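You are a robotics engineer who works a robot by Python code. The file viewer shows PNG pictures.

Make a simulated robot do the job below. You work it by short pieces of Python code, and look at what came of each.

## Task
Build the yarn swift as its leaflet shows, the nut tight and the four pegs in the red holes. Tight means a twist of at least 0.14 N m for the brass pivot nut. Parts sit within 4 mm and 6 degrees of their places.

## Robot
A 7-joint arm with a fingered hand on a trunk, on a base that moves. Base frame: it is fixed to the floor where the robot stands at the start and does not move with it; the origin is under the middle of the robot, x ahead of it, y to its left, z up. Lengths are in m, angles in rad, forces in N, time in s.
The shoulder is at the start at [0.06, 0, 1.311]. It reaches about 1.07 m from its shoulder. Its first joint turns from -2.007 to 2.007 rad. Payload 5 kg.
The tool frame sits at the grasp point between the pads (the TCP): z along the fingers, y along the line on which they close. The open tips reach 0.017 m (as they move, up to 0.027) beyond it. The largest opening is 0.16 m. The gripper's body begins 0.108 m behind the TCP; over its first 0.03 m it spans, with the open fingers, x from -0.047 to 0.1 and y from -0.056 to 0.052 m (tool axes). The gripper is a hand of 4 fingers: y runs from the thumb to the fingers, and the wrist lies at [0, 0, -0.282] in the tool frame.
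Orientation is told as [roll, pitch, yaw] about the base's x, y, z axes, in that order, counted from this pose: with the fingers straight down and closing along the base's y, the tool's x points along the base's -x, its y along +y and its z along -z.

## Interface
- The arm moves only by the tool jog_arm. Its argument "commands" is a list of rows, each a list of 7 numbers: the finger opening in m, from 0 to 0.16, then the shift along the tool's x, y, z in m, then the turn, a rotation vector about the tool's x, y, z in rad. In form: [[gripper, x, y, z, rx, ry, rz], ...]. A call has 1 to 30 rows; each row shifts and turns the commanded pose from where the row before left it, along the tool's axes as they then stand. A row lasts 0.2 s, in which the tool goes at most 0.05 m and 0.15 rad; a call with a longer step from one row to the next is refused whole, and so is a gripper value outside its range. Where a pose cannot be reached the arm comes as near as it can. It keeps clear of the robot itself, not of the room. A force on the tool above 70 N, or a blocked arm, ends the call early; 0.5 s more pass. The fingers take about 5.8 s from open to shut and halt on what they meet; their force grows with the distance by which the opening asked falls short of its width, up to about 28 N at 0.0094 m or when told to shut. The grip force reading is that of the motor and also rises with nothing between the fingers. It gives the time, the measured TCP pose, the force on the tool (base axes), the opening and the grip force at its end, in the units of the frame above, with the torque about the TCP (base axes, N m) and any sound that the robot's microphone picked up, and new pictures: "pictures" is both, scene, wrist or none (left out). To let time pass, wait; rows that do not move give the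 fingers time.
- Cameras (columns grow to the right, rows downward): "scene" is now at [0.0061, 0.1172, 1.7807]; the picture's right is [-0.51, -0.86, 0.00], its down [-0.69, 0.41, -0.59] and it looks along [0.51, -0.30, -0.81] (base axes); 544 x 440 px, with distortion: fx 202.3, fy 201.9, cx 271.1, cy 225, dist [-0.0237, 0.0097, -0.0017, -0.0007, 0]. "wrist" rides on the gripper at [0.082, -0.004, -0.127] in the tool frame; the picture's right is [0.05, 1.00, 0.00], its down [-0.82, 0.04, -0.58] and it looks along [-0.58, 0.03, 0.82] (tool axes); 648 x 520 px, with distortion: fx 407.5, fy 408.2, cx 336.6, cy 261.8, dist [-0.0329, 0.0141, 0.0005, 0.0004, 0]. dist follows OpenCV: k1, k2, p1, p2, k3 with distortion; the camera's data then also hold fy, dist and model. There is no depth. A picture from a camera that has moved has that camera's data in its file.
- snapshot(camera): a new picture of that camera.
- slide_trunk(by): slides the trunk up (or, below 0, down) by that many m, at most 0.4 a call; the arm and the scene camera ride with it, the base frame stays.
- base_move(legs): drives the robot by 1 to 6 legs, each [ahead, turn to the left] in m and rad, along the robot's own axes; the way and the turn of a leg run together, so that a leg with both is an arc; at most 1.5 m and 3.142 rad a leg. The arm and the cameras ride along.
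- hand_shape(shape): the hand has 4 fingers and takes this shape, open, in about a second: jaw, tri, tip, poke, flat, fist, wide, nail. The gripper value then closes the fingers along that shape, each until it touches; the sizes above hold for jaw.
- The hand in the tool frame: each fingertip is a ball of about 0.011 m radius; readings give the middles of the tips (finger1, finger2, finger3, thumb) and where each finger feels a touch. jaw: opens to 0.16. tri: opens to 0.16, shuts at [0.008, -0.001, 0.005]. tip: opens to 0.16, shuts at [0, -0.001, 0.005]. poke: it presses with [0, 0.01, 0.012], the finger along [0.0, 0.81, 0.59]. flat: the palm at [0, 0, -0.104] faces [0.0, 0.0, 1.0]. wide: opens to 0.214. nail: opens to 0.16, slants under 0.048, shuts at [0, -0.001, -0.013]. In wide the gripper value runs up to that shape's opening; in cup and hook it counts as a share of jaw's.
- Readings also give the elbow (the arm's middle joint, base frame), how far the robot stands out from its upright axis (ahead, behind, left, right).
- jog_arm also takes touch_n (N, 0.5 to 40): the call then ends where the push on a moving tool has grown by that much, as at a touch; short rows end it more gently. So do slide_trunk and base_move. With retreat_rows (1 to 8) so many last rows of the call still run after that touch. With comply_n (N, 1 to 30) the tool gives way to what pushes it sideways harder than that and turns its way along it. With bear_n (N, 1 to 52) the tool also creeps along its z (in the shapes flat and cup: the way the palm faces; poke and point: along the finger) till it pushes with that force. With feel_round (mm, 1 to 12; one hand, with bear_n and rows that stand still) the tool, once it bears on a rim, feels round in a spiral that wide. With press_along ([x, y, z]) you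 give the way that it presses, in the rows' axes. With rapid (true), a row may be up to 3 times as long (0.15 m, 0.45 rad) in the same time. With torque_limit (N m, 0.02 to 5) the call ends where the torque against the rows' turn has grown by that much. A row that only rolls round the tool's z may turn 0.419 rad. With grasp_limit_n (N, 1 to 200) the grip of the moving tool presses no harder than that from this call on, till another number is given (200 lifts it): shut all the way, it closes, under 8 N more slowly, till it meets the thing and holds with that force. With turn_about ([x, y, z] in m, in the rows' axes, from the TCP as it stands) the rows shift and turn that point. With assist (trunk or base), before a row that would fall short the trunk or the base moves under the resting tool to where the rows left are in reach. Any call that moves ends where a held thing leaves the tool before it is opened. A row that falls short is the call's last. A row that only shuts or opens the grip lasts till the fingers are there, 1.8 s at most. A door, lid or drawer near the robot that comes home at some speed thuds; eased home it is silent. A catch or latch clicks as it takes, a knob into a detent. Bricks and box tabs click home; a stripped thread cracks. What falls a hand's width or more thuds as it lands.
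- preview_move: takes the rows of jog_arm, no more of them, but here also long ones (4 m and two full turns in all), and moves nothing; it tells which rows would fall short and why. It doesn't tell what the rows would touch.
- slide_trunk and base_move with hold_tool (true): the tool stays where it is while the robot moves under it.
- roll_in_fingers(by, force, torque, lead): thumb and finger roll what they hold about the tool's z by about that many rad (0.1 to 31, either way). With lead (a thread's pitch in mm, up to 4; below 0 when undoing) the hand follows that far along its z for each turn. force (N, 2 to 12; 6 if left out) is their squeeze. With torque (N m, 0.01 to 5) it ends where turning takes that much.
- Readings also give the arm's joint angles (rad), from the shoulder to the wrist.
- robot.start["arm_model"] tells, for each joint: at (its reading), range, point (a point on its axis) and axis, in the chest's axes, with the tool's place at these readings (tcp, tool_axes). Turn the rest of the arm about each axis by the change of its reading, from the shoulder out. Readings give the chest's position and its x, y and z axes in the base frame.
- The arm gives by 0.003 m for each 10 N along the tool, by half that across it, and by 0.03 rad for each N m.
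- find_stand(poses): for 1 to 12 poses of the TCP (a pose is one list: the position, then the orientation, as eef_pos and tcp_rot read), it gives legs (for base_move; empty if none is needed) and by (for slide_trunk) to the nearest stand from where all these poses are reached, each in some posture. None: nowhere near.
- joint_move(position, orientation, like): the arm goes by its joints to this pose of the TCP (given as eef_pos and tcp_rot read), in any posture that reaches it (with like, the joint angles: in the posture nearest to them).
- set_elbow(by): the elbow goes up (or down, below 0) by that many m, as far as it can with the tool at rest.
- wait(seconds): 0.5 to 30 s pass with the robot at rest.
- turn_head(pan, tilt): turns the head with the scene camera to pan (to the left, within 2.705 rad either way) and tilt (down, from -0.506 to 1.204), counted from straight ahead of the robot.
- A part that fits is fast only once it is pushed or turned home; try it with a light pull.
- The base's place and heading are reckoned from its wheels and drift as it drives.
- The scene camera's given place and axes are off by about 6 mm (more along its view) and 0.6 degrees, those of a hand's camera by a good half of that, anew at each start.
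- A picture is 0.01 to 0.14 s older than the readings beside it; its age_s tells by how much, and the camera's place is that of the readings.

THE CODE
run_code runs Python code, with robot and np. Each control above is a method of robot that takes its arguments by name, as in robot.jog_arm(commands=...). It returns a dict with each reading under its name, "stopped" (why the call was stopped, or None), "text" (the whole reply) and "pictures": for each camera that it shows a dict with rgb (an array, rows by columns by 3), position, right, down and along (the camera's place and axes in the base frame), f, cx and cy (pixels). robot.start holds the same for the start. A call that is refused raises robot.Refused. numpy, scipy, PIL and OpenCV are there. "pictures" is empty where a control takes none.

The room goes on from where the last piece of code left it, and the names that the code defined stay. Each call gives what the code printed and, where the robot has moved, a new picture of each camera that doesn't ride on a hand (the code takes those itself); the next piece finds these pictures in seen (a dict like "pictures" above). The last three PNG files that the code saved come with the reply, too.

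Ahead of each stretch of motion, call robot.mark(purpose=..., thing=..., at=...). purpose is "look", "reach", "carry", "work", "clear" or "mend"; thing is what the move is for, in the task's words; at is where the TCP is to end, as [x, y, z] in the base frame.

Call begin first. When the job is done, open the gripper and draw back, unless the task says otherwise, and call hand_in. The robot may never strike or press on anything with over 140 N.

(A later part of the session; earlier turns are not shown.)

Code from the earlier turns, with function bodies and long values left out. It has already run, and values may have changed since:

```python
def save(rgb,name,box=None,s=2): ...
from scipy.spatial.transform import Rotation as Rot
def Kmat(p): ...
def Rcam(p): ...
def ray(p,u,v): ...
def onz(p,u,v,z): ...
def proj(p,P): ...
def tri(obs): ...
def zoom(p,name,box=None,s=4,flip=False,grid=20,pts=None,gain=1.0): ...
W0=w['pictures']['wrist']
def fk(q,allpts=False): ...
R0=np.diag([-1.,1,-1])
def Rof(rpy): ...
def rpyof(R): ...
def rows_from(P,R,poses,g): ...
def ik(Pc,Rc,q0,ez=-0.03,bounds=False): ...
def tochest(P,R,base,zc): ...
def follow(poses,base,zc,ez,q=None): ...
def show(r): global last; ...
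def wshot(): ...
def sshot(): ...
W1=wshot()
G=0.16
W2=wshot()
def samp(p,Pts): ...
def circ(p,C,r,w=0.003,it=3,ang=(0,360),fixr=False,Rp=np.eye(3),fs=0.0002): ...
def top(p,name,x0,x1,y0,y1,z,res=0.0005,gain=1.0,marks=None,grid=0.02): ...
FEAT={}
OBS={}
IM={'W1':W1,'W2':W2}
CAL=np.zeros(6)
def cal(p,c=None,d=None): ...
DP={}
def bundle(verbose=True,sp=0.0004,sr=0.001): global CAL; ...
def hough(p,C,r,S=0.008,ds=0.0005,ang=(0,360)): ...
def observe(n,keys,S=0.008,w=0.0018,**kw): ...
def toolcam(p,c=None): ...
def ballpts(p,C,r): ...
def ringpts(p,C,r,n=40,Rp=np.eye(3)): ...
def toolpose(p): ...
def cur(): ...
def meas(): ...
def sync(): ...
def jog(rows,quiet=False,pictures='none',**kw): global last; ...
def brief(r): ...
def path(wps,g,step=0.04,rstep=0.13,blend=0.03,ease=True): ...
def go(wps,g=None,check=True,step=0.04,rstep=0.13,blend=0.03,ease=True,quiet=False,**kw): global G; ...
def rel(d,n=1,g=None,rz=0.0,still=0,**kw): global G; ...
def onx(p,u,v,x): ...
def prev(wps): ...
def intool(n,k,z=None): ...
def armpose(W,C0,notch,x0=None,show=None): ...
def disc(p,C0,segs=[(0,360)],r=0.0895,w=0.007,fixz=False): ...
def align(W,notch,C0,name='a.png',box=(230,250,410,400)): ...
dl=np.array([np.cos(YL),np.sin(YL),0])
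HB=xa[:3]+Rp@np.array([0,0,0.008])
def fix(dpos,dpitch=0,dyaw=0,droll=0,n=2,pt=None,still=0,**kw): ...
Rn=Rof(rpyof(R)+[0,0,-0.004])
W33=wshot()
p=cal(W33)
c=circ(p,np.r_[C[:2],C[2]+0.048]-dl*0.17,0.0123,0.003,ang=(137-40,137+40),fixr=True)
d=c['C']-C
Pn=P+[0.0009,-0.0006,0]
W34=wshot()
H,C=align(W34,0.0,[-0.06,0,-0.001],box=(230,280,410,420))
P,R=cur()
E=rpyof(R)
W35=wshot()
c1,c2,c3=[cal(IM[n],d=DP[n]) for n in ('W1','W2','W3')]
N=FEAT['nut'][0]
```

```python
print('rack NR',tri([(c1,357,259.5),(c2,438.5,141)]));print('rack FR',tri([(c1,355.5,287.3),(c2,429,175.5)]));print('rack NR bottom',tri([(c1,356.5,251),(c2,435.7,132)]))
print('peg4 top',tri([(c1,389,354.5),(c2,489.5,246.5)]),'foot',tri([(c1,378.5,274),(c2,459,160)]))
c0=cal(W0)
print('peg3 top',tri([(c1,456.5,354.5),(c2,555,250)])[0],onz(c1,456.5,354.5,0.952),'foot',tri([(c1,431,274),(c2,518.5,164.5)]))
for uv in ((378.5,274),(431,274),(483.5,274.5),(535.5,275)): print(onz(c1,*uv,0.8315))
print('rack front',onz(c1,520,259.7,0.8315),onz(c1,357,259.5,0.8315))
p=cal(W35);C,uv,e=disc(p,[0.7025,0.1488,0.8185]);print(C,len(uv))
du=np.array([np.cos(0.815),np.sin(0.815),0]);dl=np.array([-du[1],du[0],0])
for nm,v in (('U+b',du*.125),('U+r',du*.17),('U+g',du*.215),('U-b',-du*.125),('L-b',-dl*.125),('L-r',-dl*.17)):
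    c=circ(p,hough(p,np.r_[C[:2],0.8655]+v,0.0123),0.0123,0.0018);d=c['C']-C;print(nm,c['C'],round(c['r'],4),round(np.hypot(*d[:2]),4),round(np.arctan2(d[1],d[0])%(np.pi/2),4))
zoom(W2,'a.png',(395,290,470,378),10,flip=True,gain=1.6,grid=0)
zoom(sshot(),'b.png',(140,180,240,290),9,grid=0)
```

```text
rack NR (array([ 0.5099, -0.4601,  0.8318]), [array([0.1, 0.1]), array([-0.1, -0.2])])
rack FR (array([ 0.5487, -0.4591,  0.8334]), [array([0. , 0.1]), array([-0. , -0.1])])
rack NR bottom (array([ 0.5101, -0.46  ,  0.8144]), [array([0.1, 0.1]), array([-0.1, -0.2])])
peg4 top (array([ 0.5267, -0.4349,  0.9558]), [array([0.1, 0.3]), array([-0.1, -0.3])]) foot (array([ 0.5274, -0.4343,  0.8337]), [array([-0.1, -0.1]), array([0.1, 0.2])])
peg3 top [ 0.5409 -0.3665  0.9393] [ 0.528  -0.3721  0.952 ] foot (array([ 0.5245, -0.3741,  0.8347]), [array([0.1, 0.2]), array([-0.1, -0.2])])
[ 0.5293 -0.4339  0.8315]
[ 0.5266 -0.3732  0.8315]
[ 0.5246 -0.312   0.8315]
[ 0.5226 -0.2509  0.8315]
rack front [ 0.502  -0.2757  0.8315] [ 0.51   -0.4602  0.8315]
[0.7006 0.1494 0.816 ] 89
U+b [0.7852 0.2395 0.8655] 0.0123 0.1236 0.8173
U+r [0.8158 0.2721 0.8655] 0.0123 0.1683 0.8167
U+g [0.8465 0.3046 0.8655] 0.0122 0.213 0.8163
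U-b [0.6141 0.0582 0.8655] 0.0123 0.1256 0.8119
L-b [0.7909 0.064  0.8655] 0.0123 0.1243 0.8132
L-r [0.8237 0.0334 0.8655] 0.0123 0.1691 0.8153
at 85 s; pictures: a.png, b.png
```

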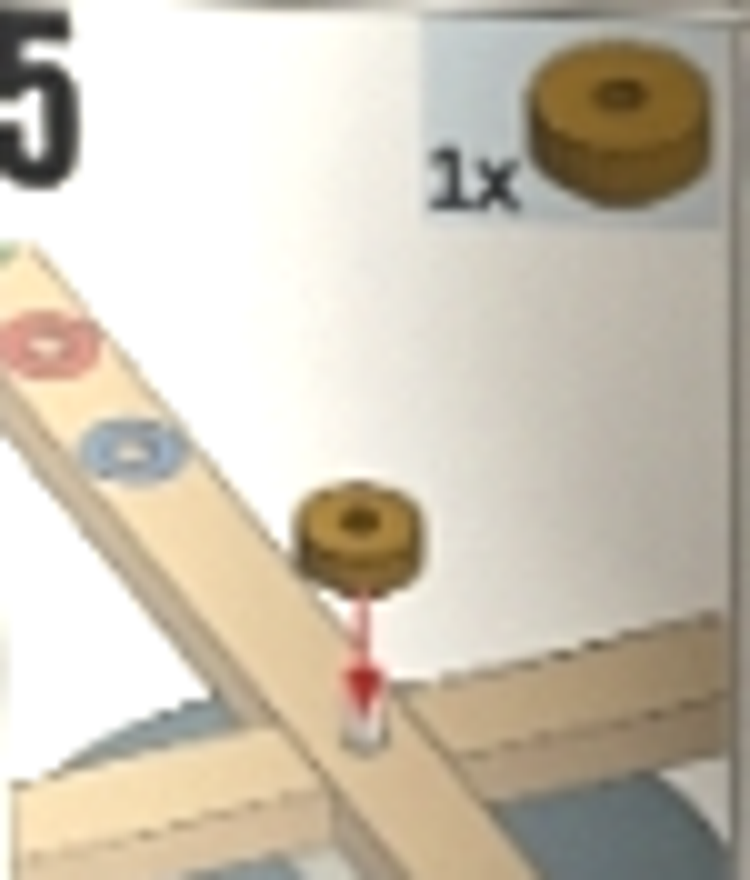

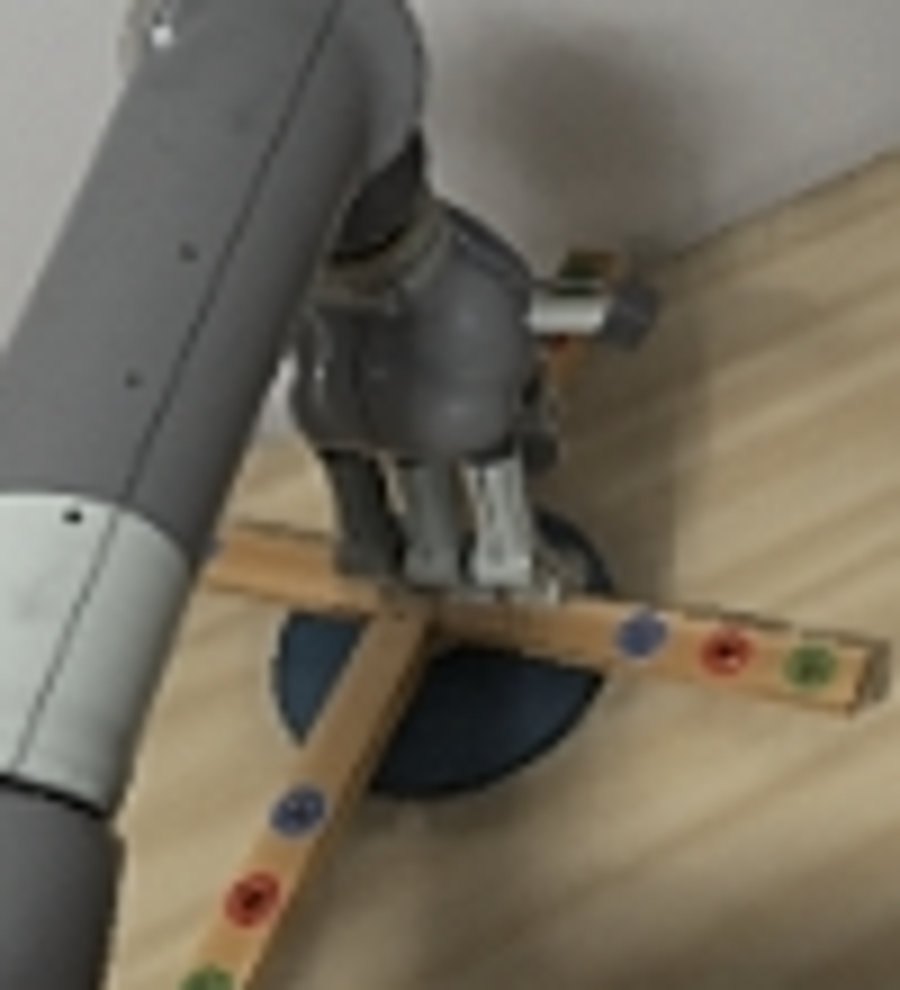

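```python
def chain(ps,rs,n=6):
    out=[]
    for i in range(len(ps)-1):
        for t in np.linspace(0,1,n): out.append(np.r_[np.array(ps[i])*(1-t)+np.array(ps[i+1])*t,rs[i]*(1-t)+rs[i+1]*t])
    return np.array(out)
def boxpts(x,y,z): return np.array([[a,b,c,0] for a in np.linspace(*x,12) for b in np.linspace(*y,12) for c in np.linspace(*z,6)])
HAND={'thumb':chain([(0,-0.034,0.004),(0,-0.043,-0.021),(0,-0.066,-0.062),(0,-0.04,-0.125)],[.012,.015,.021,.019]),
'mid':chain([(0,0.031,0.006),(0,0.05,-0.019),(0,0.061,-0.057),(0,0.04,-0.115)],[.011,.013,.015,.015]),
'palm':boxpts((-0.047,0.047),(-0.056,0.052),(-0.108,-0.17)),'cam':boxpts((0.047,0.1),(-0.025,0.02),(-0.108,-0.15))}
for s in (-1,1): HAND['spare%d'%s]=np.r_[chain([(s*.03,0.094,0.005),(s*.03,0.087,-0.026),(s*.03,0.072,-0.064),(s*.03,0.04,-0.115)],[.011,.013,.015,.015]),chain([(s*.03,0.124,-0.015),(s*.03,0.078,-0.068)],[.011,.015])]
PEGS=[np.array([0.5283,-0.4343]),np.array([0.5258,-0.3735]),np.array([0.5234,-0.3125]),np.array([0.521,-0.2517])]
def clear(P,R,pegs=PEGS):
    out={}
    for k,h in HAND.items():
        Q=P+h[:,:3]@R.T;rr=h[:,3];dp=1
        for g in pegs:
            dxy=np.linalg.norm(Q[:,:2]-g,axis=1)
            dp=min(dp,(np.hypot(dxy,Q[:,2]-np.clip(Q[:,2],0.83,0.94))-0.008-rr).min(),(np.hypot(dxy,Q[:,2]-0.943)-0.012-rr).min())
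        q=np.c_[np.abs(Q[:,0]-(0.5283-(Q[:,1]+0.4343)*0.04))-0.02,np.abs(Q[:,1]+0.343)-0.117,Q[:,2]-0.831]
        out[k]=tuple(np.round(1000*np.array([dp,(np.linalg.norm(np.maximum(q,0),axis=1)-rr).min(),(Q[:,2]-rr-0.8115).min()])).astype(int).tolist())
    return out
def Rtilt(yaw,th,roll): return Rot.from_euler('z',yaw).as_matrix()@Rot.from_euler('x',roll).as_matrix()@Rot.from_euler('y',th).as_matrix()@R0
GP=np.array([0,-0.0005,0.005])
NC=np.array([0.4867,-0.4284,0.8235])
for yaw,th,roll in ((3.18,0.38,0.09),(3.18,0.44,0.1),(2.95,0.38,0.09),(3.4,0.38,0.09),(0.25,-0.3,0.09),(0.3,-0.38,0.09)):
    R=Rtilt(yaw,th,roll);print(yaw,th,roll,np.round(R[:,2],2),clear(NC-R@GP,R))
```

```text
3.18 0.38 0.09 [ 0.37 -0.07 -0.92] {'thumb': (26, 10, -2), 'mid': (29, 10, 3), 'palm': (28, 109, 94), 'cam': (7, 114, 132), 'spare-1': (89, 70, -2), 'spare1': (35, 50, 21)}
3.18 0.44 0.1 [ 0.43 -0.07 -0.9 ] {'thumb': (27, 10, -2), 'mid': (29, 10, 3), 'palm': (35, 110, 88), 'cam': (12, 115, 131), 'spare-1': (91, 70, -2), 'spare1': (40, 50, 23)}
2.95 0.38 0.09 [ 0.35 -0.15 -0.92] {'thumb': (18, 2, -2), 'mid': (35, 17, 3), 'palm': (15, 103, 94), 'cam': (6, 113, 132), 'spare-1': (93, 79, -2), 'spare1': (40, 56, 21)}
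3.4 0.38 0.09 [ 0.38  0.01 -0.92] {'thumb': (34, 17, -2), 'mid': (22, 3, 3), 'palm': (26, 114, 94), 'cam': (7, 115, 132), 'spare-1': (82, 61, -2), 'spare1': (28, 42, 21)}
0.25 -0.3 0.09 [ 0.27  0.16 -0.95] {'thumb': (24, 3, -2), 'mid': (34, 17, 3), 'palm': (15, 107, 101), 'cam': (108, 125, 88), 'spare-1': (18, 5, 18), 'spare1': (75, 58, 1)}
0.3 -0.38 0.09 [ 0.33  0.19 -0.92] {'thumb': (22, 1, -2), 'mid': (35, 18, 3), 'palm': (24, 108, 94), 'cam': (116, 126, 77), 'spare-1': (23, 11, 21), 'spare1': (79, 62, -2)}
at 85 s; pictures: none, as the robot has not moved
```

```python
def eul(R):
    e=rpyof(R)
    if e[2]<-0.6: e[2]+=2*np.pi
    return e
RN=Rtilt(3.18,0.46,0.05);EN=eul(RN);TN=NC-RN@GP;print(TN,EN)
for dz,dx in ((0.17,-0.045),(0.1,-0.03),(0.05,-0.012),(0.02,-0.003),(0,0)): print(dz,clear(TN+[dx,0,dz],RN))
robot.mark(purpose='reach',thing='brass pivot nut',at=[float(v) for v in TN])
r=robot.hand_shape(shape='tip');last=r
r=go([([0.60,-0.03,1.01],[0,0.05,1.5]),([0.455,-0.36,1.01],[EN[0],0.36,2.9]),(TN+[-0.035,0,0.12],EN),(TN+[-0.012,0,0.05],EN)],g=0.046,blend=0.05)
W36=wshot();IM['W36']=W36
zoom(W36,'a.png',None,1.8,flip=False,gain=1.2)
```

```text
[ 0.4845 -0.4288  0.828 ] [0.0558 0.4594 3.2048]
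0.17 {'thumb': (77, 163, 169), 'mid': (79, 165, 172), 'palm': (182, 285, 260), 'cam': (184, 293, 303), 'spare-1': (125, 180, 162), 'spare1': (101, 184, 189)}
0.1 {'thumb': (53, 93, 99), 'mid': (54, 95, 102), 'palm': (116, 216, 190), 'cam': (116, 221, 233), 'spare-1': (110, 121, 92), 'spare1': (72, 118, 119)}
0.05 {'thumb': (37, 42, 49), 'mid': (39, 43, 52), 'palm': (67, 163, 140), 'cam': (63, 168, 183), 'spare-1': (99, 84, 42), 'spare1': (57, 75, 69)}
0.02 {'thumb': (29, 15, 19), 'mid': (31, 16, 22), 'palm': (44, 132, 110), 'cam': (32, 137, 153), 'spare-1': (94, 72, 12), 'spare1': (47, 57, 39)}
0 {'thumb': (27, 10, -1), 'mid': (29, 10, 2), 'palm': (37, 113, 90), 'cam': (13, 117, 133), 'spare-1': (92, 70, -8), 'spare1': (45, 50, 19)}
{'stopped': None, 'time': 90.7, 'eef_pos': [0.4717, -0.4295, 0.8762], 'tcp_rot': [0.056, 0.458, -3.078], 'ft_force': [0.1, 0.1, -0.5], 'moment': [0.0, -0.02, 0.04], 'opening': 0.046, 'grasp_force': 0.0, 'fingertips': [[0.0306, 0.1251, -0.0151], [0.0, 0.0333, 0.0059], [-0.0291, 0.1252, -0.0147], [-0.0001, -0.036, 0.0035]], 'joint angles': [0.138, 1.031, -1.023, 2.206, 1.452, 1.316, -1.227], 'elbow': [0.4741, -0.1463, 1.3844], "joints allow a turn about the tool's z of": [4.189, -1.745], 'chest position': [0.0775, -0.0613, 1.202]} meas-cmd [-0.0008 -0.0007 -0.0018]
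at 91 s; pictures: scene, a.png
```

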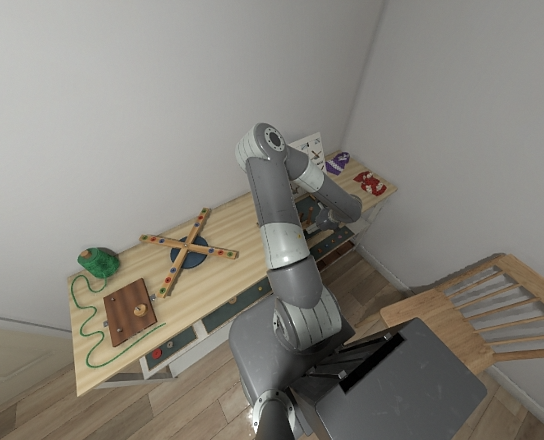

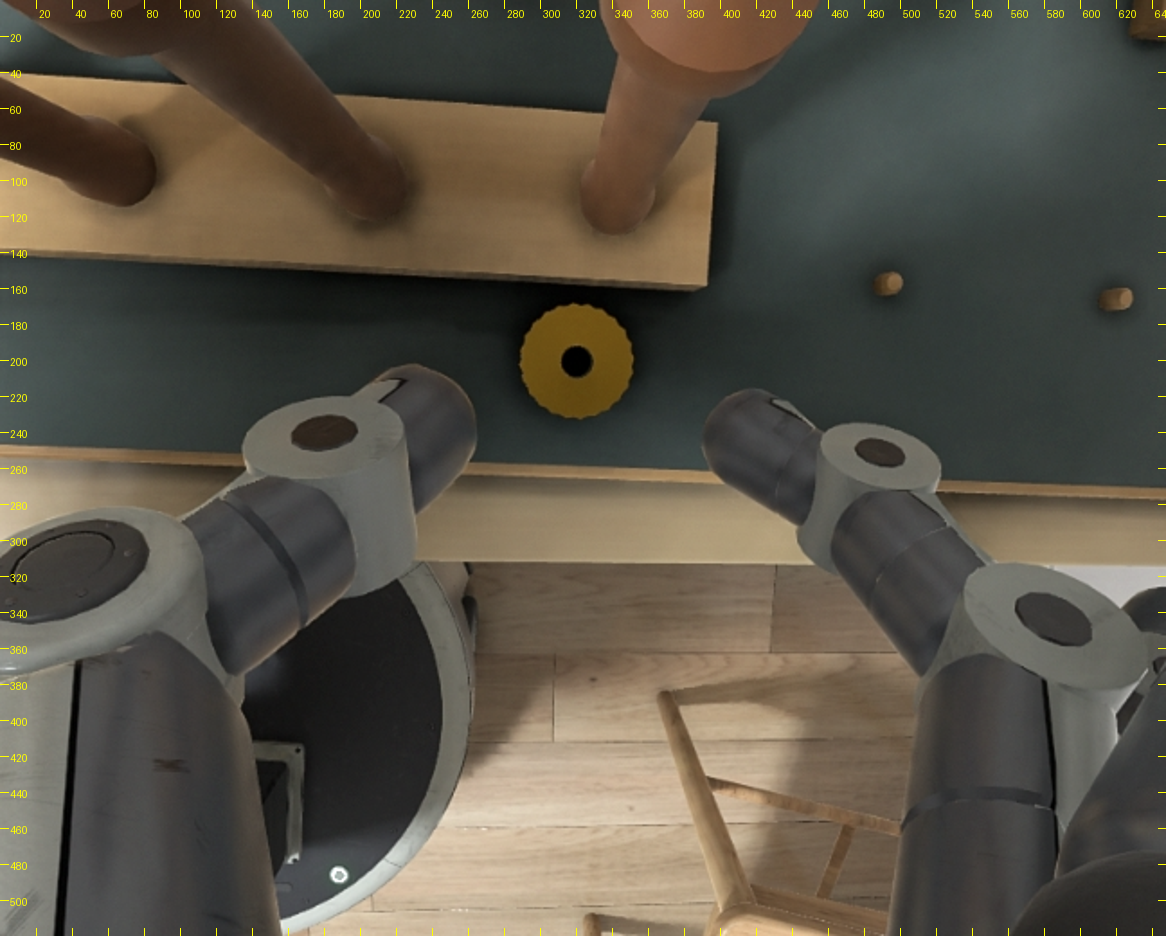

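```python
p=cal(W36);c=circ(p,hough(p,FEAT['nut'][0],0.0148),0.0148,0.0018);h=circ(p,c['C'],0.004,0.001);print(c['C'],c['r'],c['res'],h['C'],h['r'])
OBS[('W36','nut')]=c['uv']
FEAT['rackNR']=[np.array([0.51,-0.46,0.832]),0];FEAT['rackFR']=[np.array([0.549,-0.459,0.832]),0]
OBS[('W1','rackNR')]=np.array([357,259.5]);OBS[('W2','rackNR')]=np.array([438.5,141]);OBS[('W36','rackNR')]=np.array([392.3,158.3])
OBS[('W1','rackFR')]=np.array([355.5,287.3]);OBS[('W2','rackFR')]=np.array([429,175.5]);OBS[('W36','rackFR')]=np.array([398.3,68])
for o in [o for o in OBS if o[0]=='W17']: del OBS[o]
CAL_old=CAL.copy();bundle(False,sp=0.001,sr=0.002);print(FEAT['nut'],FEAT['rackNR'],FEAT['NRb'],DP['W36'])
p=cal(W36);Nl=onz(p,*c['uv'],FEAT['nut'][0][2]);print(Nl,toolpose(W36)[0],cur()[0])
for uv in ((343,109),(204,101.5),(65,94)): print(onz(cal(W36,d=DP['W36']),*uv,0.833))
```

```text
[ 0.486  -0.428   0.8298] 0.014843464594684745 0.00012870040269706562 [ 0.486  -0.428   0.8298] 0.00408540687495061
CAL [-0.0003  0.0031  0.0019 -0.0017  0.0015 -0.0022] sd [0.0011 0.001  0.0025 0.0026 0.0031 0.0036] rms 0.3125188473855913 max 1.3696164719692394
[array([ 0.4869, -0.4282,  0.8279]), np.float64(0.01470879416093768)] [array([ 0.5094, -0.4601,  0.8312]), 0] [array([ 0.6148, -0.616 ,  0.8415]), 0.0123] [ 0.0002  0.      0.0005 -0.     -0.0002 -0.0001]
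[ 0.4867 -0.4282  0.8279] [ 0.4703 -0.4299  0.8758] [ 0.4725 -0.4288  0.878 ]
[ 0.5287 -0.4349  0.833 ]
[ 0.5257 -0.3734  0.833 ]
[ 0.5232 -0.3141  0.833 ]
at 91 s; pictures: none, as the robot has not moved
```

```python
NC=np.array([0.4867,-0.4282,0.8235]);TN=NC-RN@GP
r=go([(TN+[-0.001,0.0005,0.025],EN),(TN+[0.0005,0.0005,0.009],EN)],g=0.042,step=0.012)
W37=wshot();IM['W37']=W37
def nutfit(W,C0,name='a.png',box=(200,150,460,330),s=4):
    p=cal(W);c=circ(p,hough(p,np.array(C0),0.0147),0.0147,0.0018);o=p['position'];X=o+(c['C']-o)*NR/c['r']
    h=circ(p,X,0.004,0.001);Pt,Rt=toolpose(W);print('nut top',X,'res',round(c['res'],5),'bore',h['C'],round(h['r'],4),'in tool',Rt.T@(X-Pt),'grip pt',Pt+Rt@GP)
    if name: zoom(W,name,box,s,gain=1.4,pts=c['pts'][::3])
    return X
NR=circ(cal(W36),Nl,0.0148,0.0018)['r'];print(NR)
X=nutfit(W37,Nl,box=(0,0,648,520),s=1.7)
```

```text
{'stopped': None, 'time': 92.2, 'eef_pos': [0.4847, -0.4278, 0.8359], 'tcp_rot': [0.056, 0.458, -3.08], 'ft_force': [0.0, -0.1, -0.4], 'moment': [0.01, 0.01, 0.02], 'opening': 0.043, 'grasp_force': 0.1, 'fingertips': [[0.03, 0.1241, -0.0145], [-0.0001, 0.0308, 0.0067], [-0.0291, 0.1252, -0.0147], [-0.0009, -0.0326, 0.0045]], 'joint angles': [0.152, 1.114, -0.951, 2.168, 1.557, 1.302, -1.246], 'elbow': [0.4854, -0.1551, 1.3529], "joints allow a turn about the tool's z of": [4.189, -1.745], 'chest position': [0.0776, -0.0614, 1.202]} meas-cmd [-0.0003  0.0003 -0.0011]
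0.01492325398210538
nut top [ 0.4865 -0.4284  0.8293] res 0.00013 bore [ 0.4864 -0.4285  0.8293] 0.0042 in tool [-0.0005  0.001   0.0086] grip pt [ 0.4853 -0.4268  0.8326]
at 92 s; pictures: scene, a.png
```

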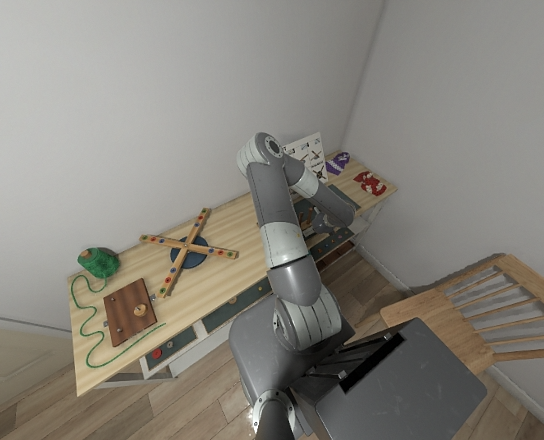

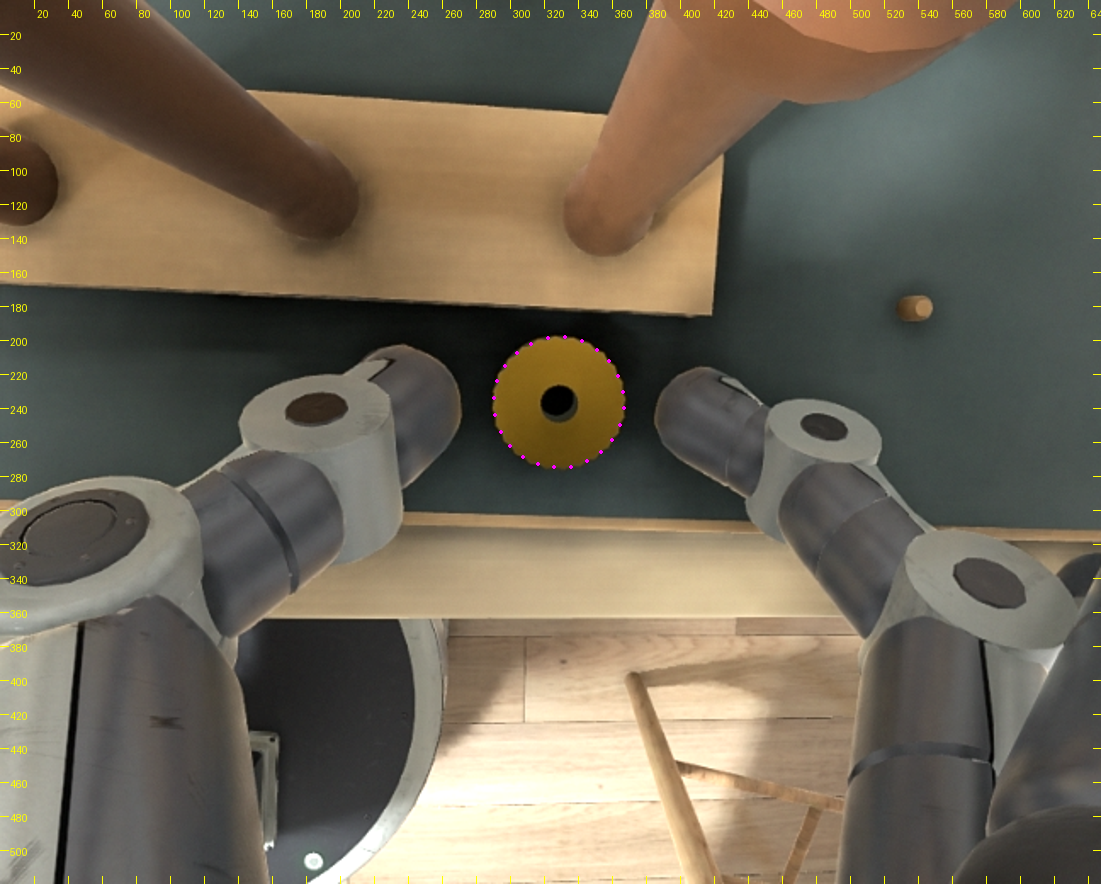

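```python
P,R=cur()
r=jog(rows_from(P,R,[(P+[0.001,-0.0014,-z],R) for z in (0.002,0.0045,0.007,0.0093)],G),touch_n=2.5)
W38=wshot();X=nutfit(W38,Nl,box=(0,0,648,520),s=1.7)
```

```text
{'stopped': "stopped in row 4: the force on the tool changed by as much as was asked; the commanded pose now lies on the row's line, as far along as the tool got", 'time': 93.5, 'eef_pos': [0.4841, -0.4281, 0.8317], 'tcp_rot': [0.053, 0.457, -3.079], 'ft_force': [-0.1, 0.2, 1.8], 'moment': [0.05, 0.03, 0.01], 'opening': 0.0434, 'grasp_force': 0.0, 'fingertips': [[0.03, 0.1241, -0.0145], [-0.0001, 0.0308, 0.0067], [-0.0291, 0.1252, -0.0147], [-0.0009, -0.0326, 0.0045]], 'touch': [None, None, None, [-0.0072, -0.037, 0.018]], 'joint angles': [0.159, 1.124, -0.944, 2.157, 1.564, 1.302, -1.248], 'elbow': [0.4846, -0.1541, 1.3477], "joints allow a turn about the tool's z of": [4.189, -1.745], 'chest position': [0.0774, -0.0611, 1.2019]} meas-cmd [0. 0. 0.]
nut top [ 0.4868 -0.4273  0.828 ] res 0.00013 bore [ 0.4867 -0.4274  0.828 ] 0.0042 in tool [ 0.0014 -0.0002  0.0044] grip pt [ 0.4858 -0.4271  0.8268]
at 94 s; pictures: scene, a.png
```

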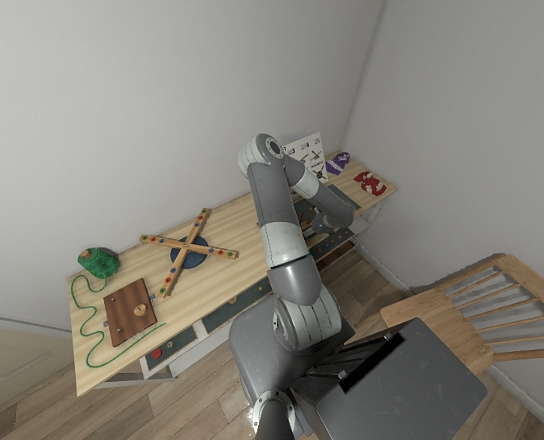

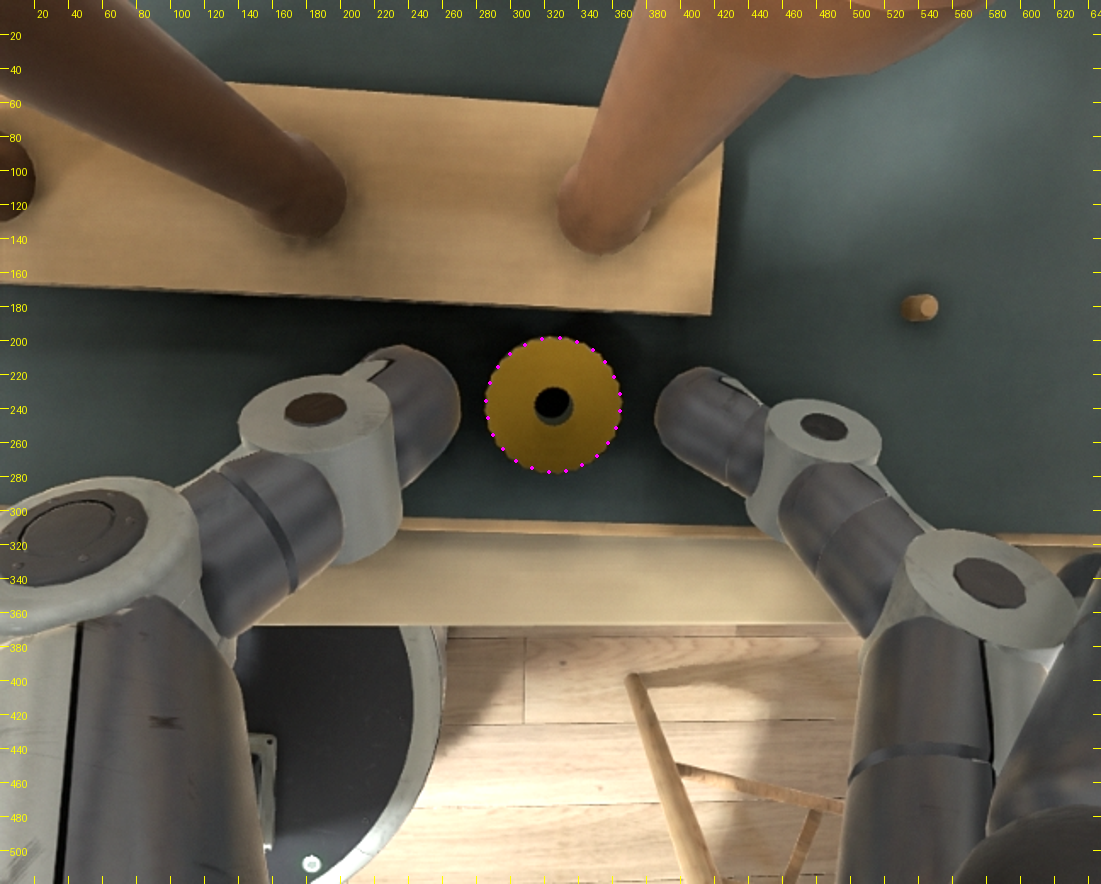

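```python
P,R=cur();pt=np.array([-0.0072,-0.037,0.018])
RN=Rtilt(3.18,0.46,0.005);Pn=P+R@pt-RN@pt+[0.0006,0,0]
rv=Rot.from_matrix(RN@R.T).as_rotvec()
r=jog(rows_from(P,R,[(P+(Pn-P)*t,Rot.from_rotvec(rv*t).as_matrix()@R) for t in (0.35,0.7,1)],G))
W39=wshot();X=nutfit(W39,Nl,name=None)
r=rel([0,0,0],1,g=0.0,still=4,grasp_limit_n=7)
W40=wshot();X=nutfit(W40,Nl)
```

```text
{'stopped': None, 'time': 94.5, 'eef_pos': [0.4849, -0.4305, 0.8302], 'tcp_rot': [0.0, 0.461, -3.104], 'ft_force': [-0.3, 0.6, 2.4], 'moment': [0.06, 0.02, 0.03], 'opening': 0.0424, 'grasp_force': 0.0, 'fingertips': [[0.03, 0.1241, -0.0145], [-0.0001, 0.0308, 0.0067], [-0.0291, 0.1252, -0.0147], [0.0001, -0.0343, 0.0034]], 'touch': [None, None, None, [-0.0084, -0.0381, 0.019]], 'joint angles': [0.197, 1.126, -0.932, 2.119, 1.496, 1.33, -1.213], 'elbow': [0.4845, -0.1672, 1.3491], "joints allow a turn about the tool's z of": [4.189, -1.745], 'chest position': [0.0774, -0.0611, 1.202]} meas-cmd [ 0.0002 -0.0015  0.0001]
nut top [ 0.4852 -0.4284  0.8279] res 0.00011 bore [ 0.4851 -0.4284  0.8279] 0.0042 in tool [ 0.001  -0.0017  0.0027] grip pt [ 0.4853 -0.4296  0.8254]
{'stopped': None, 'time': 97.0, 'eef_pos': [0.4846, -0.4317, 0.8318], 'tcp_rot': [0.008, 0.458, -3.101], 'ft_force': [-0.8, -2.0, 2.6], 'mean force': [-0.11, 0.52, 1.98], 'moment': [-0.34, 0.04, -0.01], 'opening': 0.0257, 'grasp_force': 6.6, 'fingertips': [[0.0303, 0.1015, 0.0013], [0.0, 0.0224, 0.0054], [-0.0297, 0.1062, -0.0012], [0.0003, -0.0262, 0.0042]], 'touch': [None, [-0.0007, 0.0137, 0.0059], [-0.0336, 0.1056, 0.0077], [-0.0012, -0.0143, 0.0048]], 'joint angles': [0.192, 1.126, -0.934, 2.122, 1.506, 1.323, -1.216], 'elbow': [0.4861, -0.1672, 1.3493], "joints allow a turn about the tool's z of": [4.189, -1.745], 'chest position': [0.0774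, -0.0612, 1.202]} meas-cmd [-0.0001 -0.0027  0.0017]
nut top [ 0.4867 -0.4312  0.8278] res 0.00017 bore [ 0.4866 -0.4312  0.8278] 0.0042 in tool [ 0.0008 -0.0001  0.0027] grip pt [ 0.487  -0.4308  0.8254]
at 97 s; pictures: scene, a.png
```

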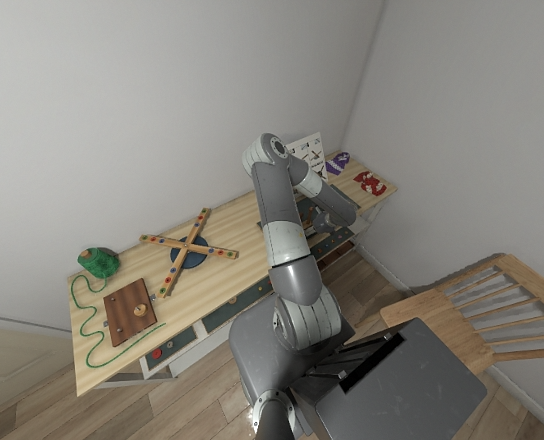

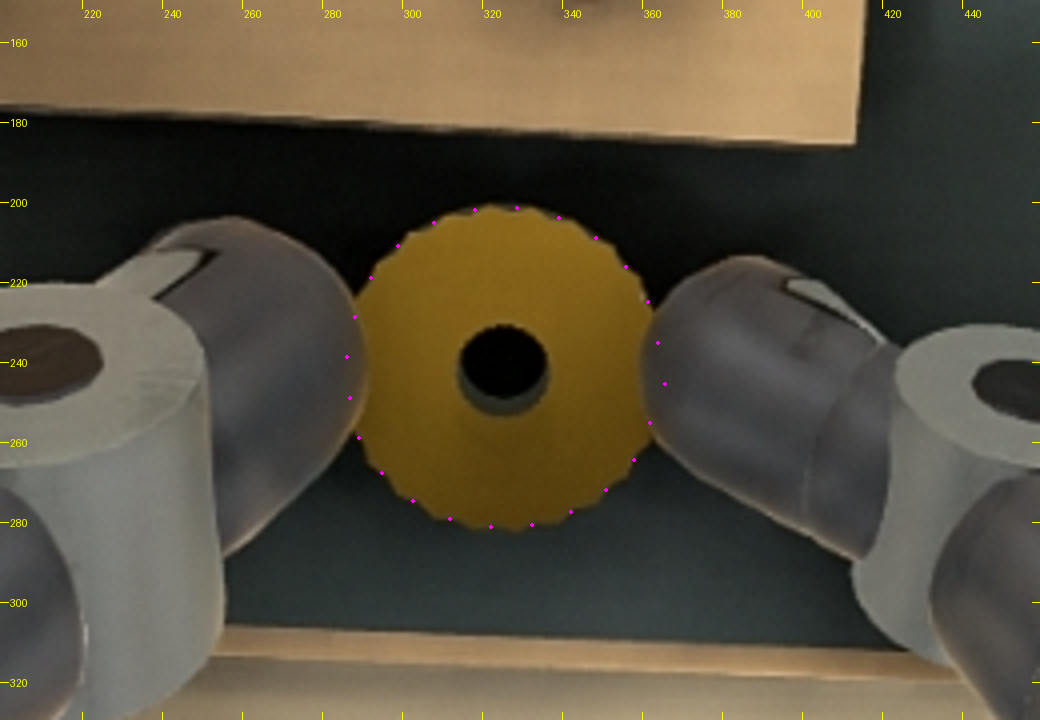

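```python
robot.mark(purpose='carry',thing='brass pivot nut',at=[0.70,0.148,0.90])
P,R=cur()
r=jog(rows_from(P,R,[(P+[-0.2*z,-0.001,z],R) for z in (0.004,0.011,0.019,0.029,0.04,0.05)],G))
W41=wshot();Pt,Rt=toolpose(W41);NT=np.array([0.0008,-0.0001,0.0027]);X=nutfit(W41,Pt+Rt@NT)
zoom(W39,'b.png',(300,220,345,265),16,gain=2,grid=5);zoom(W41,'c.png',(303,220,348,265),16,gain=2,grid=5)
```

```text
{'stopped': None, 'time': 98.7, 'eef_pos': [0.4759, -0.4309, 0.8801], 'tcp_rot': [0.003, 0.462, -3.102], 'ft_force': [0.5, -0.1, -0.1], 'moment': [0.05, -0.03, 0.03], 'opening': 0.0253, 'grasp_force': 3.6, 'fingertips': [[0.0303, 0.1087, -0.0029], [0.0, 0.0224, 0.0054], [-0.0302, 0.108, -0.0035], [0.0003, -0.0262, 0.0042]], 'touch': [None, [-0.0005, 0.0133, 0.0082], None, [-0.0004, -0.0149, 0.0052]], 'joint angles': [0.171, 1.012, -1.007, 2.169, 1.381, 1.328, -1.178], 'elbow': [0.4646, -0.1571, 1.3885], "joints allow a turn about the tool's z of": [4.189, -1.92], 'chest position': [0.0776, -0.0613, 1.2019]} meas-cmd [ 0.0012 -0.0009  0.    ]
nut top [ 0.4756 -0.4316  0.8771] res 0.00016 bore [ 0.4755 -0.4315  0.8771] 0.0043 in tool [ 0.0005 -0.0002  0.0037] grip pt [ 0.4757 -0.4312  0.8757]
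at 99 s; pictures: scene, a.png, b.png, c.png
```

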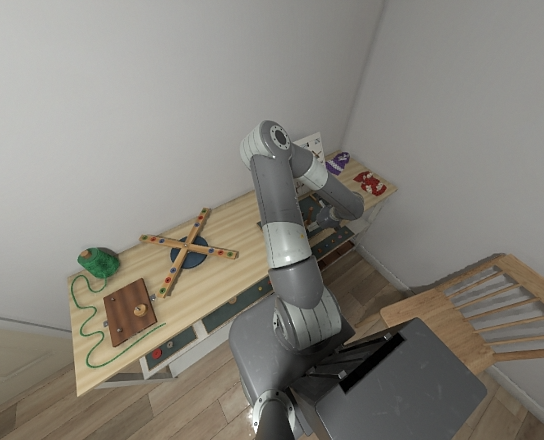

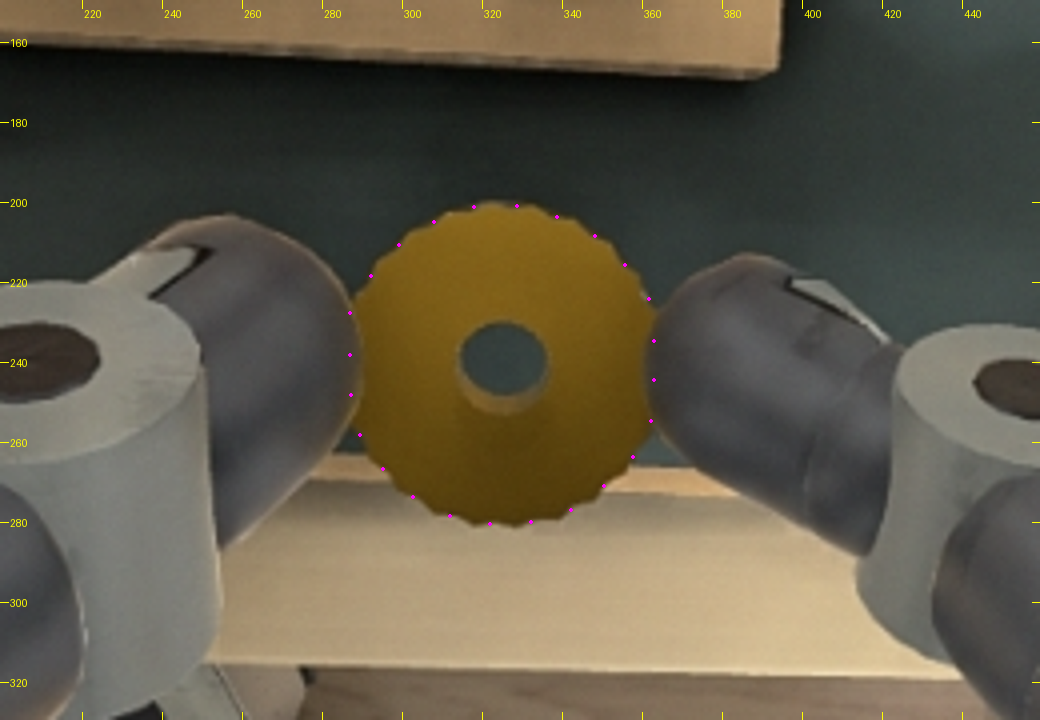

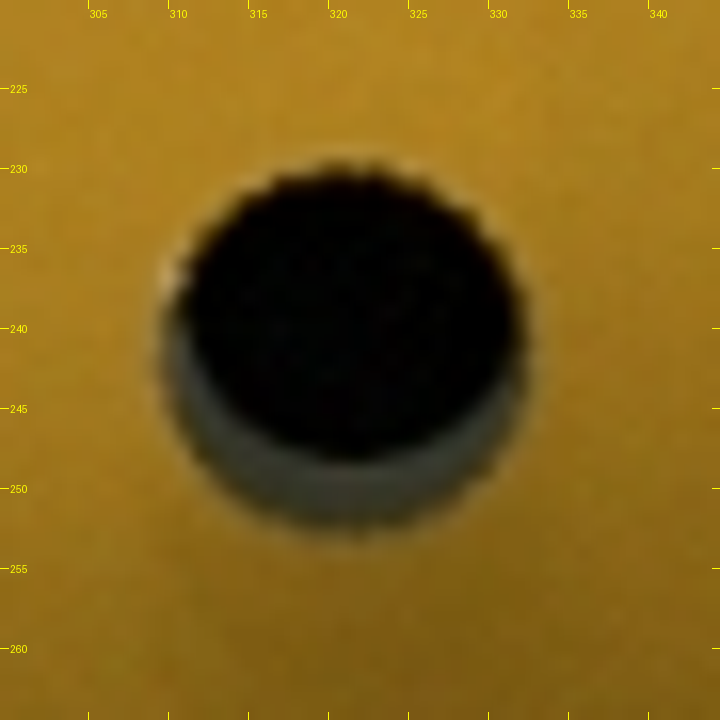

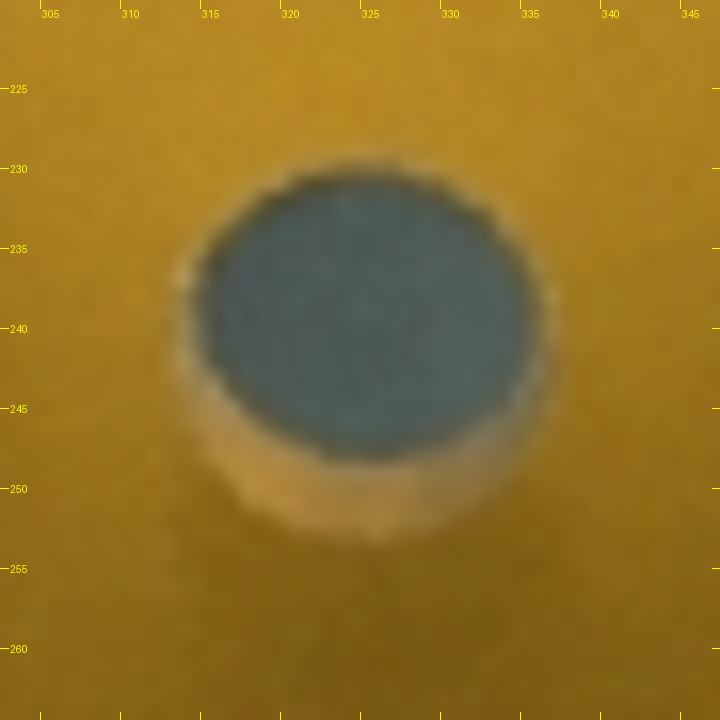

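```python
NT=np.array([0.0005,-0.0002,0.0035]);BOLT=np.array([0.7022,0.1483,0.881])
def nutpose(yaw,ztop): 
    R=Rtilt(yaw,0.46,0.005);return np.r_[BOLT[:2],ztop]-R@NT,eul(R)
T,E=nutpose(4.6,0.881+0.016+0.014)
wps=[([0.462,-0.43,0.95],eul(RN)),([0.48,-0.36,1.0],eul(RN)),([0.60,-0.04,0.995],eul(Rtilt(3.95,0.46,0.005))),(T+[-0.006,-0.012,0.03],E),(T,E)]
print(prev(wps+[nutpose(y,0.895) for y in (4.6,3.85,3.1,2.35,1.6)]))
print(prev([(T,E)]+[([0.7022,0.1483,0.895],[0,0,1.6])]))
```

```text
every row is in reach
every row is in reach
at 99 s; pictures: scene
```

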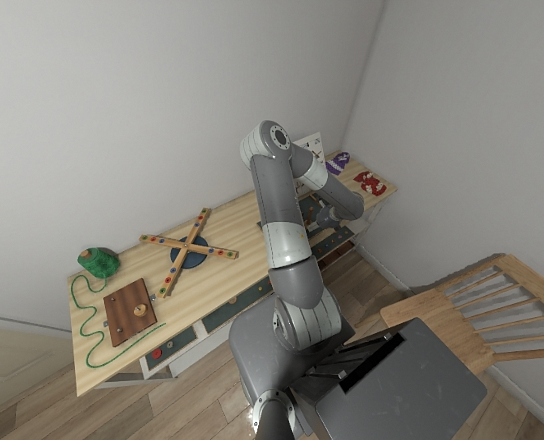

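```python
r=go(wps,step=0.038,blend=0.04)
W42=wshot();Pt,Rt=toolpose(W42);X=nutfit(W42,Pt+Rt@NT,box=(0,0,648,520),s=1.7)
C,uv,e=disc(cal(W42),[0.7025,0.1488,0.8175]);print('disc',C,len(uv),e,'delta',(C-X)[:2])
zoom(W42,'c.png',(303,220,348,265),16,gain=1.5,grid=5)
```

```text
{'stopped': None, 'time': 103.6, 'eef_pos': [0.7031, 0.1463, 0.9124], 'tcp_rot': [0.004, 0.464, -1.682], 'ft_force': [-0.4, 0.9, -1.2], 'moment': [0.05, -0.03, 0.0], 'opening': 0.0236, 'grasp_force': 3.3, 'fingertips': [[0.0304, 0.0942, 0.0041], [0.0, 0.0224, 0.0054], [-0.03, 0.0954, 0.0042], [0.0003, -0.0262, 0.0042]], 'touch': [None, [-0.0001, 0.0134, 0.0074], None, [-0.0006, -0.0148, 0.0047]], 'joint angles': [-0.785, 0.972, -0.85, 1.759, 1.047, 1.316, -1.042], 'elbow': [0.3962, 0.1517, 1.3991], "joints allow a turn about the tool's z of": [4.363, -3.665], 'chest position': [0.0776, -0.061, 1.2014]} meas-cmd [ 0.0009  0.     -0.0015]
nut top [0.7012 0.1459 0.9094] res 0.00025 bore [0.7013 0.1458 0.9094] 0.0043 in tool [ 0.0002 -0.0002  0.0041] grip pt [0.7009 0.1461 0.9085]
disc [0.7016 0.1481 0.8181] 125 8.595125691637784e-05 delta [0.0004 0.0022]
at 104 s; pictures: scene, a.png, c.png
```

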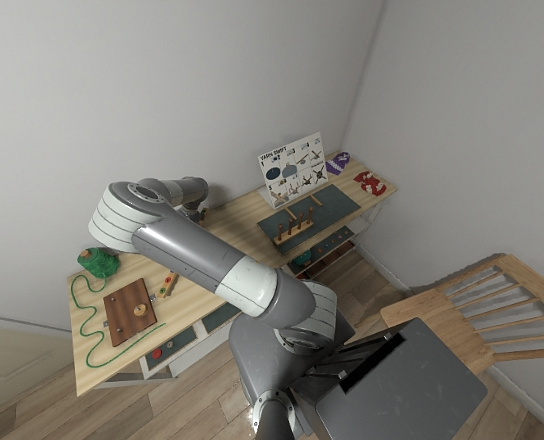

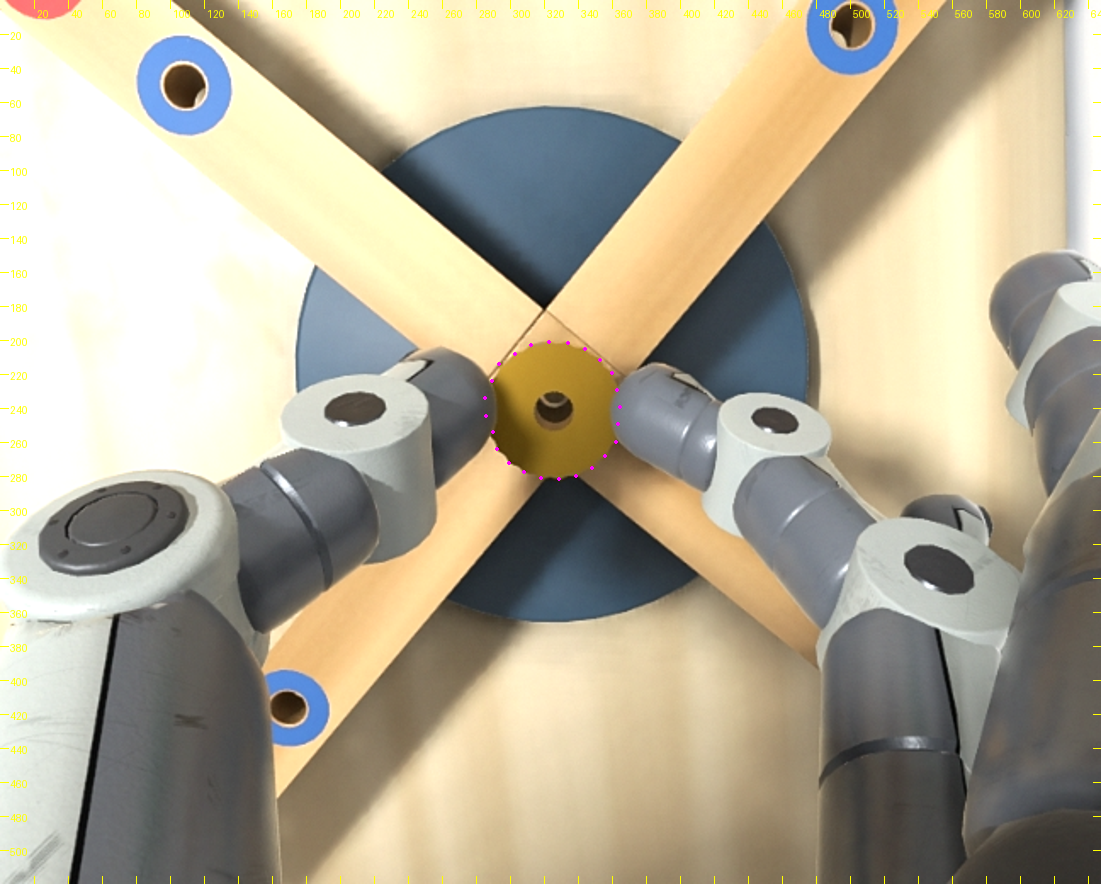

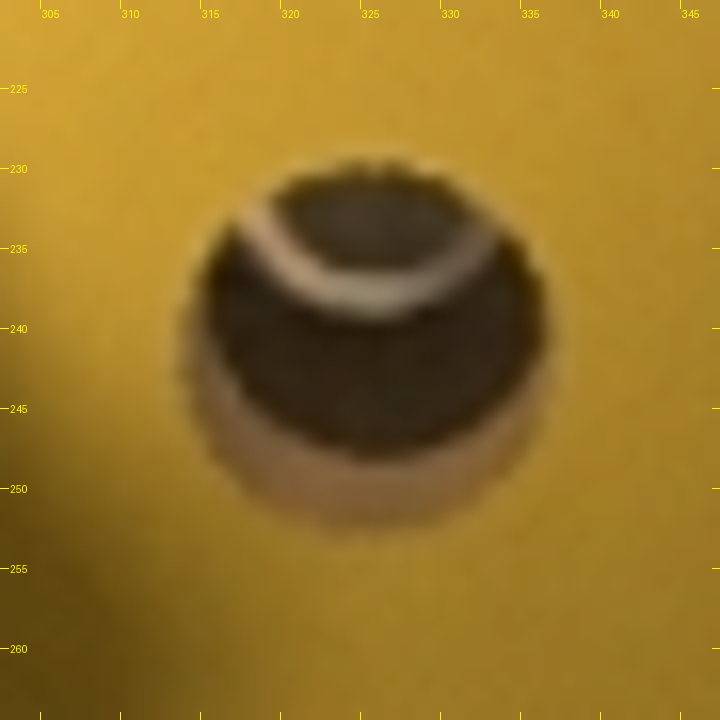

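```python
r=rel([0.0003,0.002,-0.0095],3,still=1)
W43=wshot();Pt,Rt=toolpose(W43);X=nutfit(W43,Pt+Rt@NT,name=None)
C,uv,e=disc(cal(W43),[0.7025,0.1488,0.8175]);print('disc',C,len(uv),e,'delta',(C-X)[:2])
zoom(W43,'c.png',(303,220,348,265),16,gain=2.5,grid=5)
```

```text
{'stopped': None, 'time': 104.6, 'eef_pos': [0.7047, 0.1481, 0.9035], 'tcp_rot': [0.006, 0.464, -1.682], 'ft_force': [-0.4, 0.3, 0.0], 'moment': [0.05, 0.01, -0.01], 'opening': 0.0242, 'grasp_force': 2.6, 'fingertips': [[0.03, 0.1091, -0.0028], [0.0002, 0.0218, 0.0072], [-0.0293, 0.1087, -0.0029], [0.0003, -0.0262, 0.0042]], 'touch': [None, [0.0001, 0.012, 0.0065], None, [-0.0013, -0.0153, 0.0055]], 'joint angles': [-0.78, 0.988, -0.84, 1.752, 1.066, 1.306, -1.045], 'elbow': [0.3992, 0.1527, 1.3937], "joints allow a turn about the tool's z of": [4.363, -3.665], 'chest position': [0.0776, -0.0609, 1.2014]} meas-cmd [ 0.0022 -0.0002 -0.0009]
nut top [0.7031 0.1478 0.9   ] res 0.00021 bore [0.703  0.1477 0.9   ] 0.0042 in tool [0.0004 0.0001 0.004 ] grip pt [0.7026 0.148  0.899 ]
disc [0.7021 0.1477 0.8181] 126 8.44608701366864e-05 delta [-0.001  -0.0001]
at 105 s; pictures: scene, c.png
```

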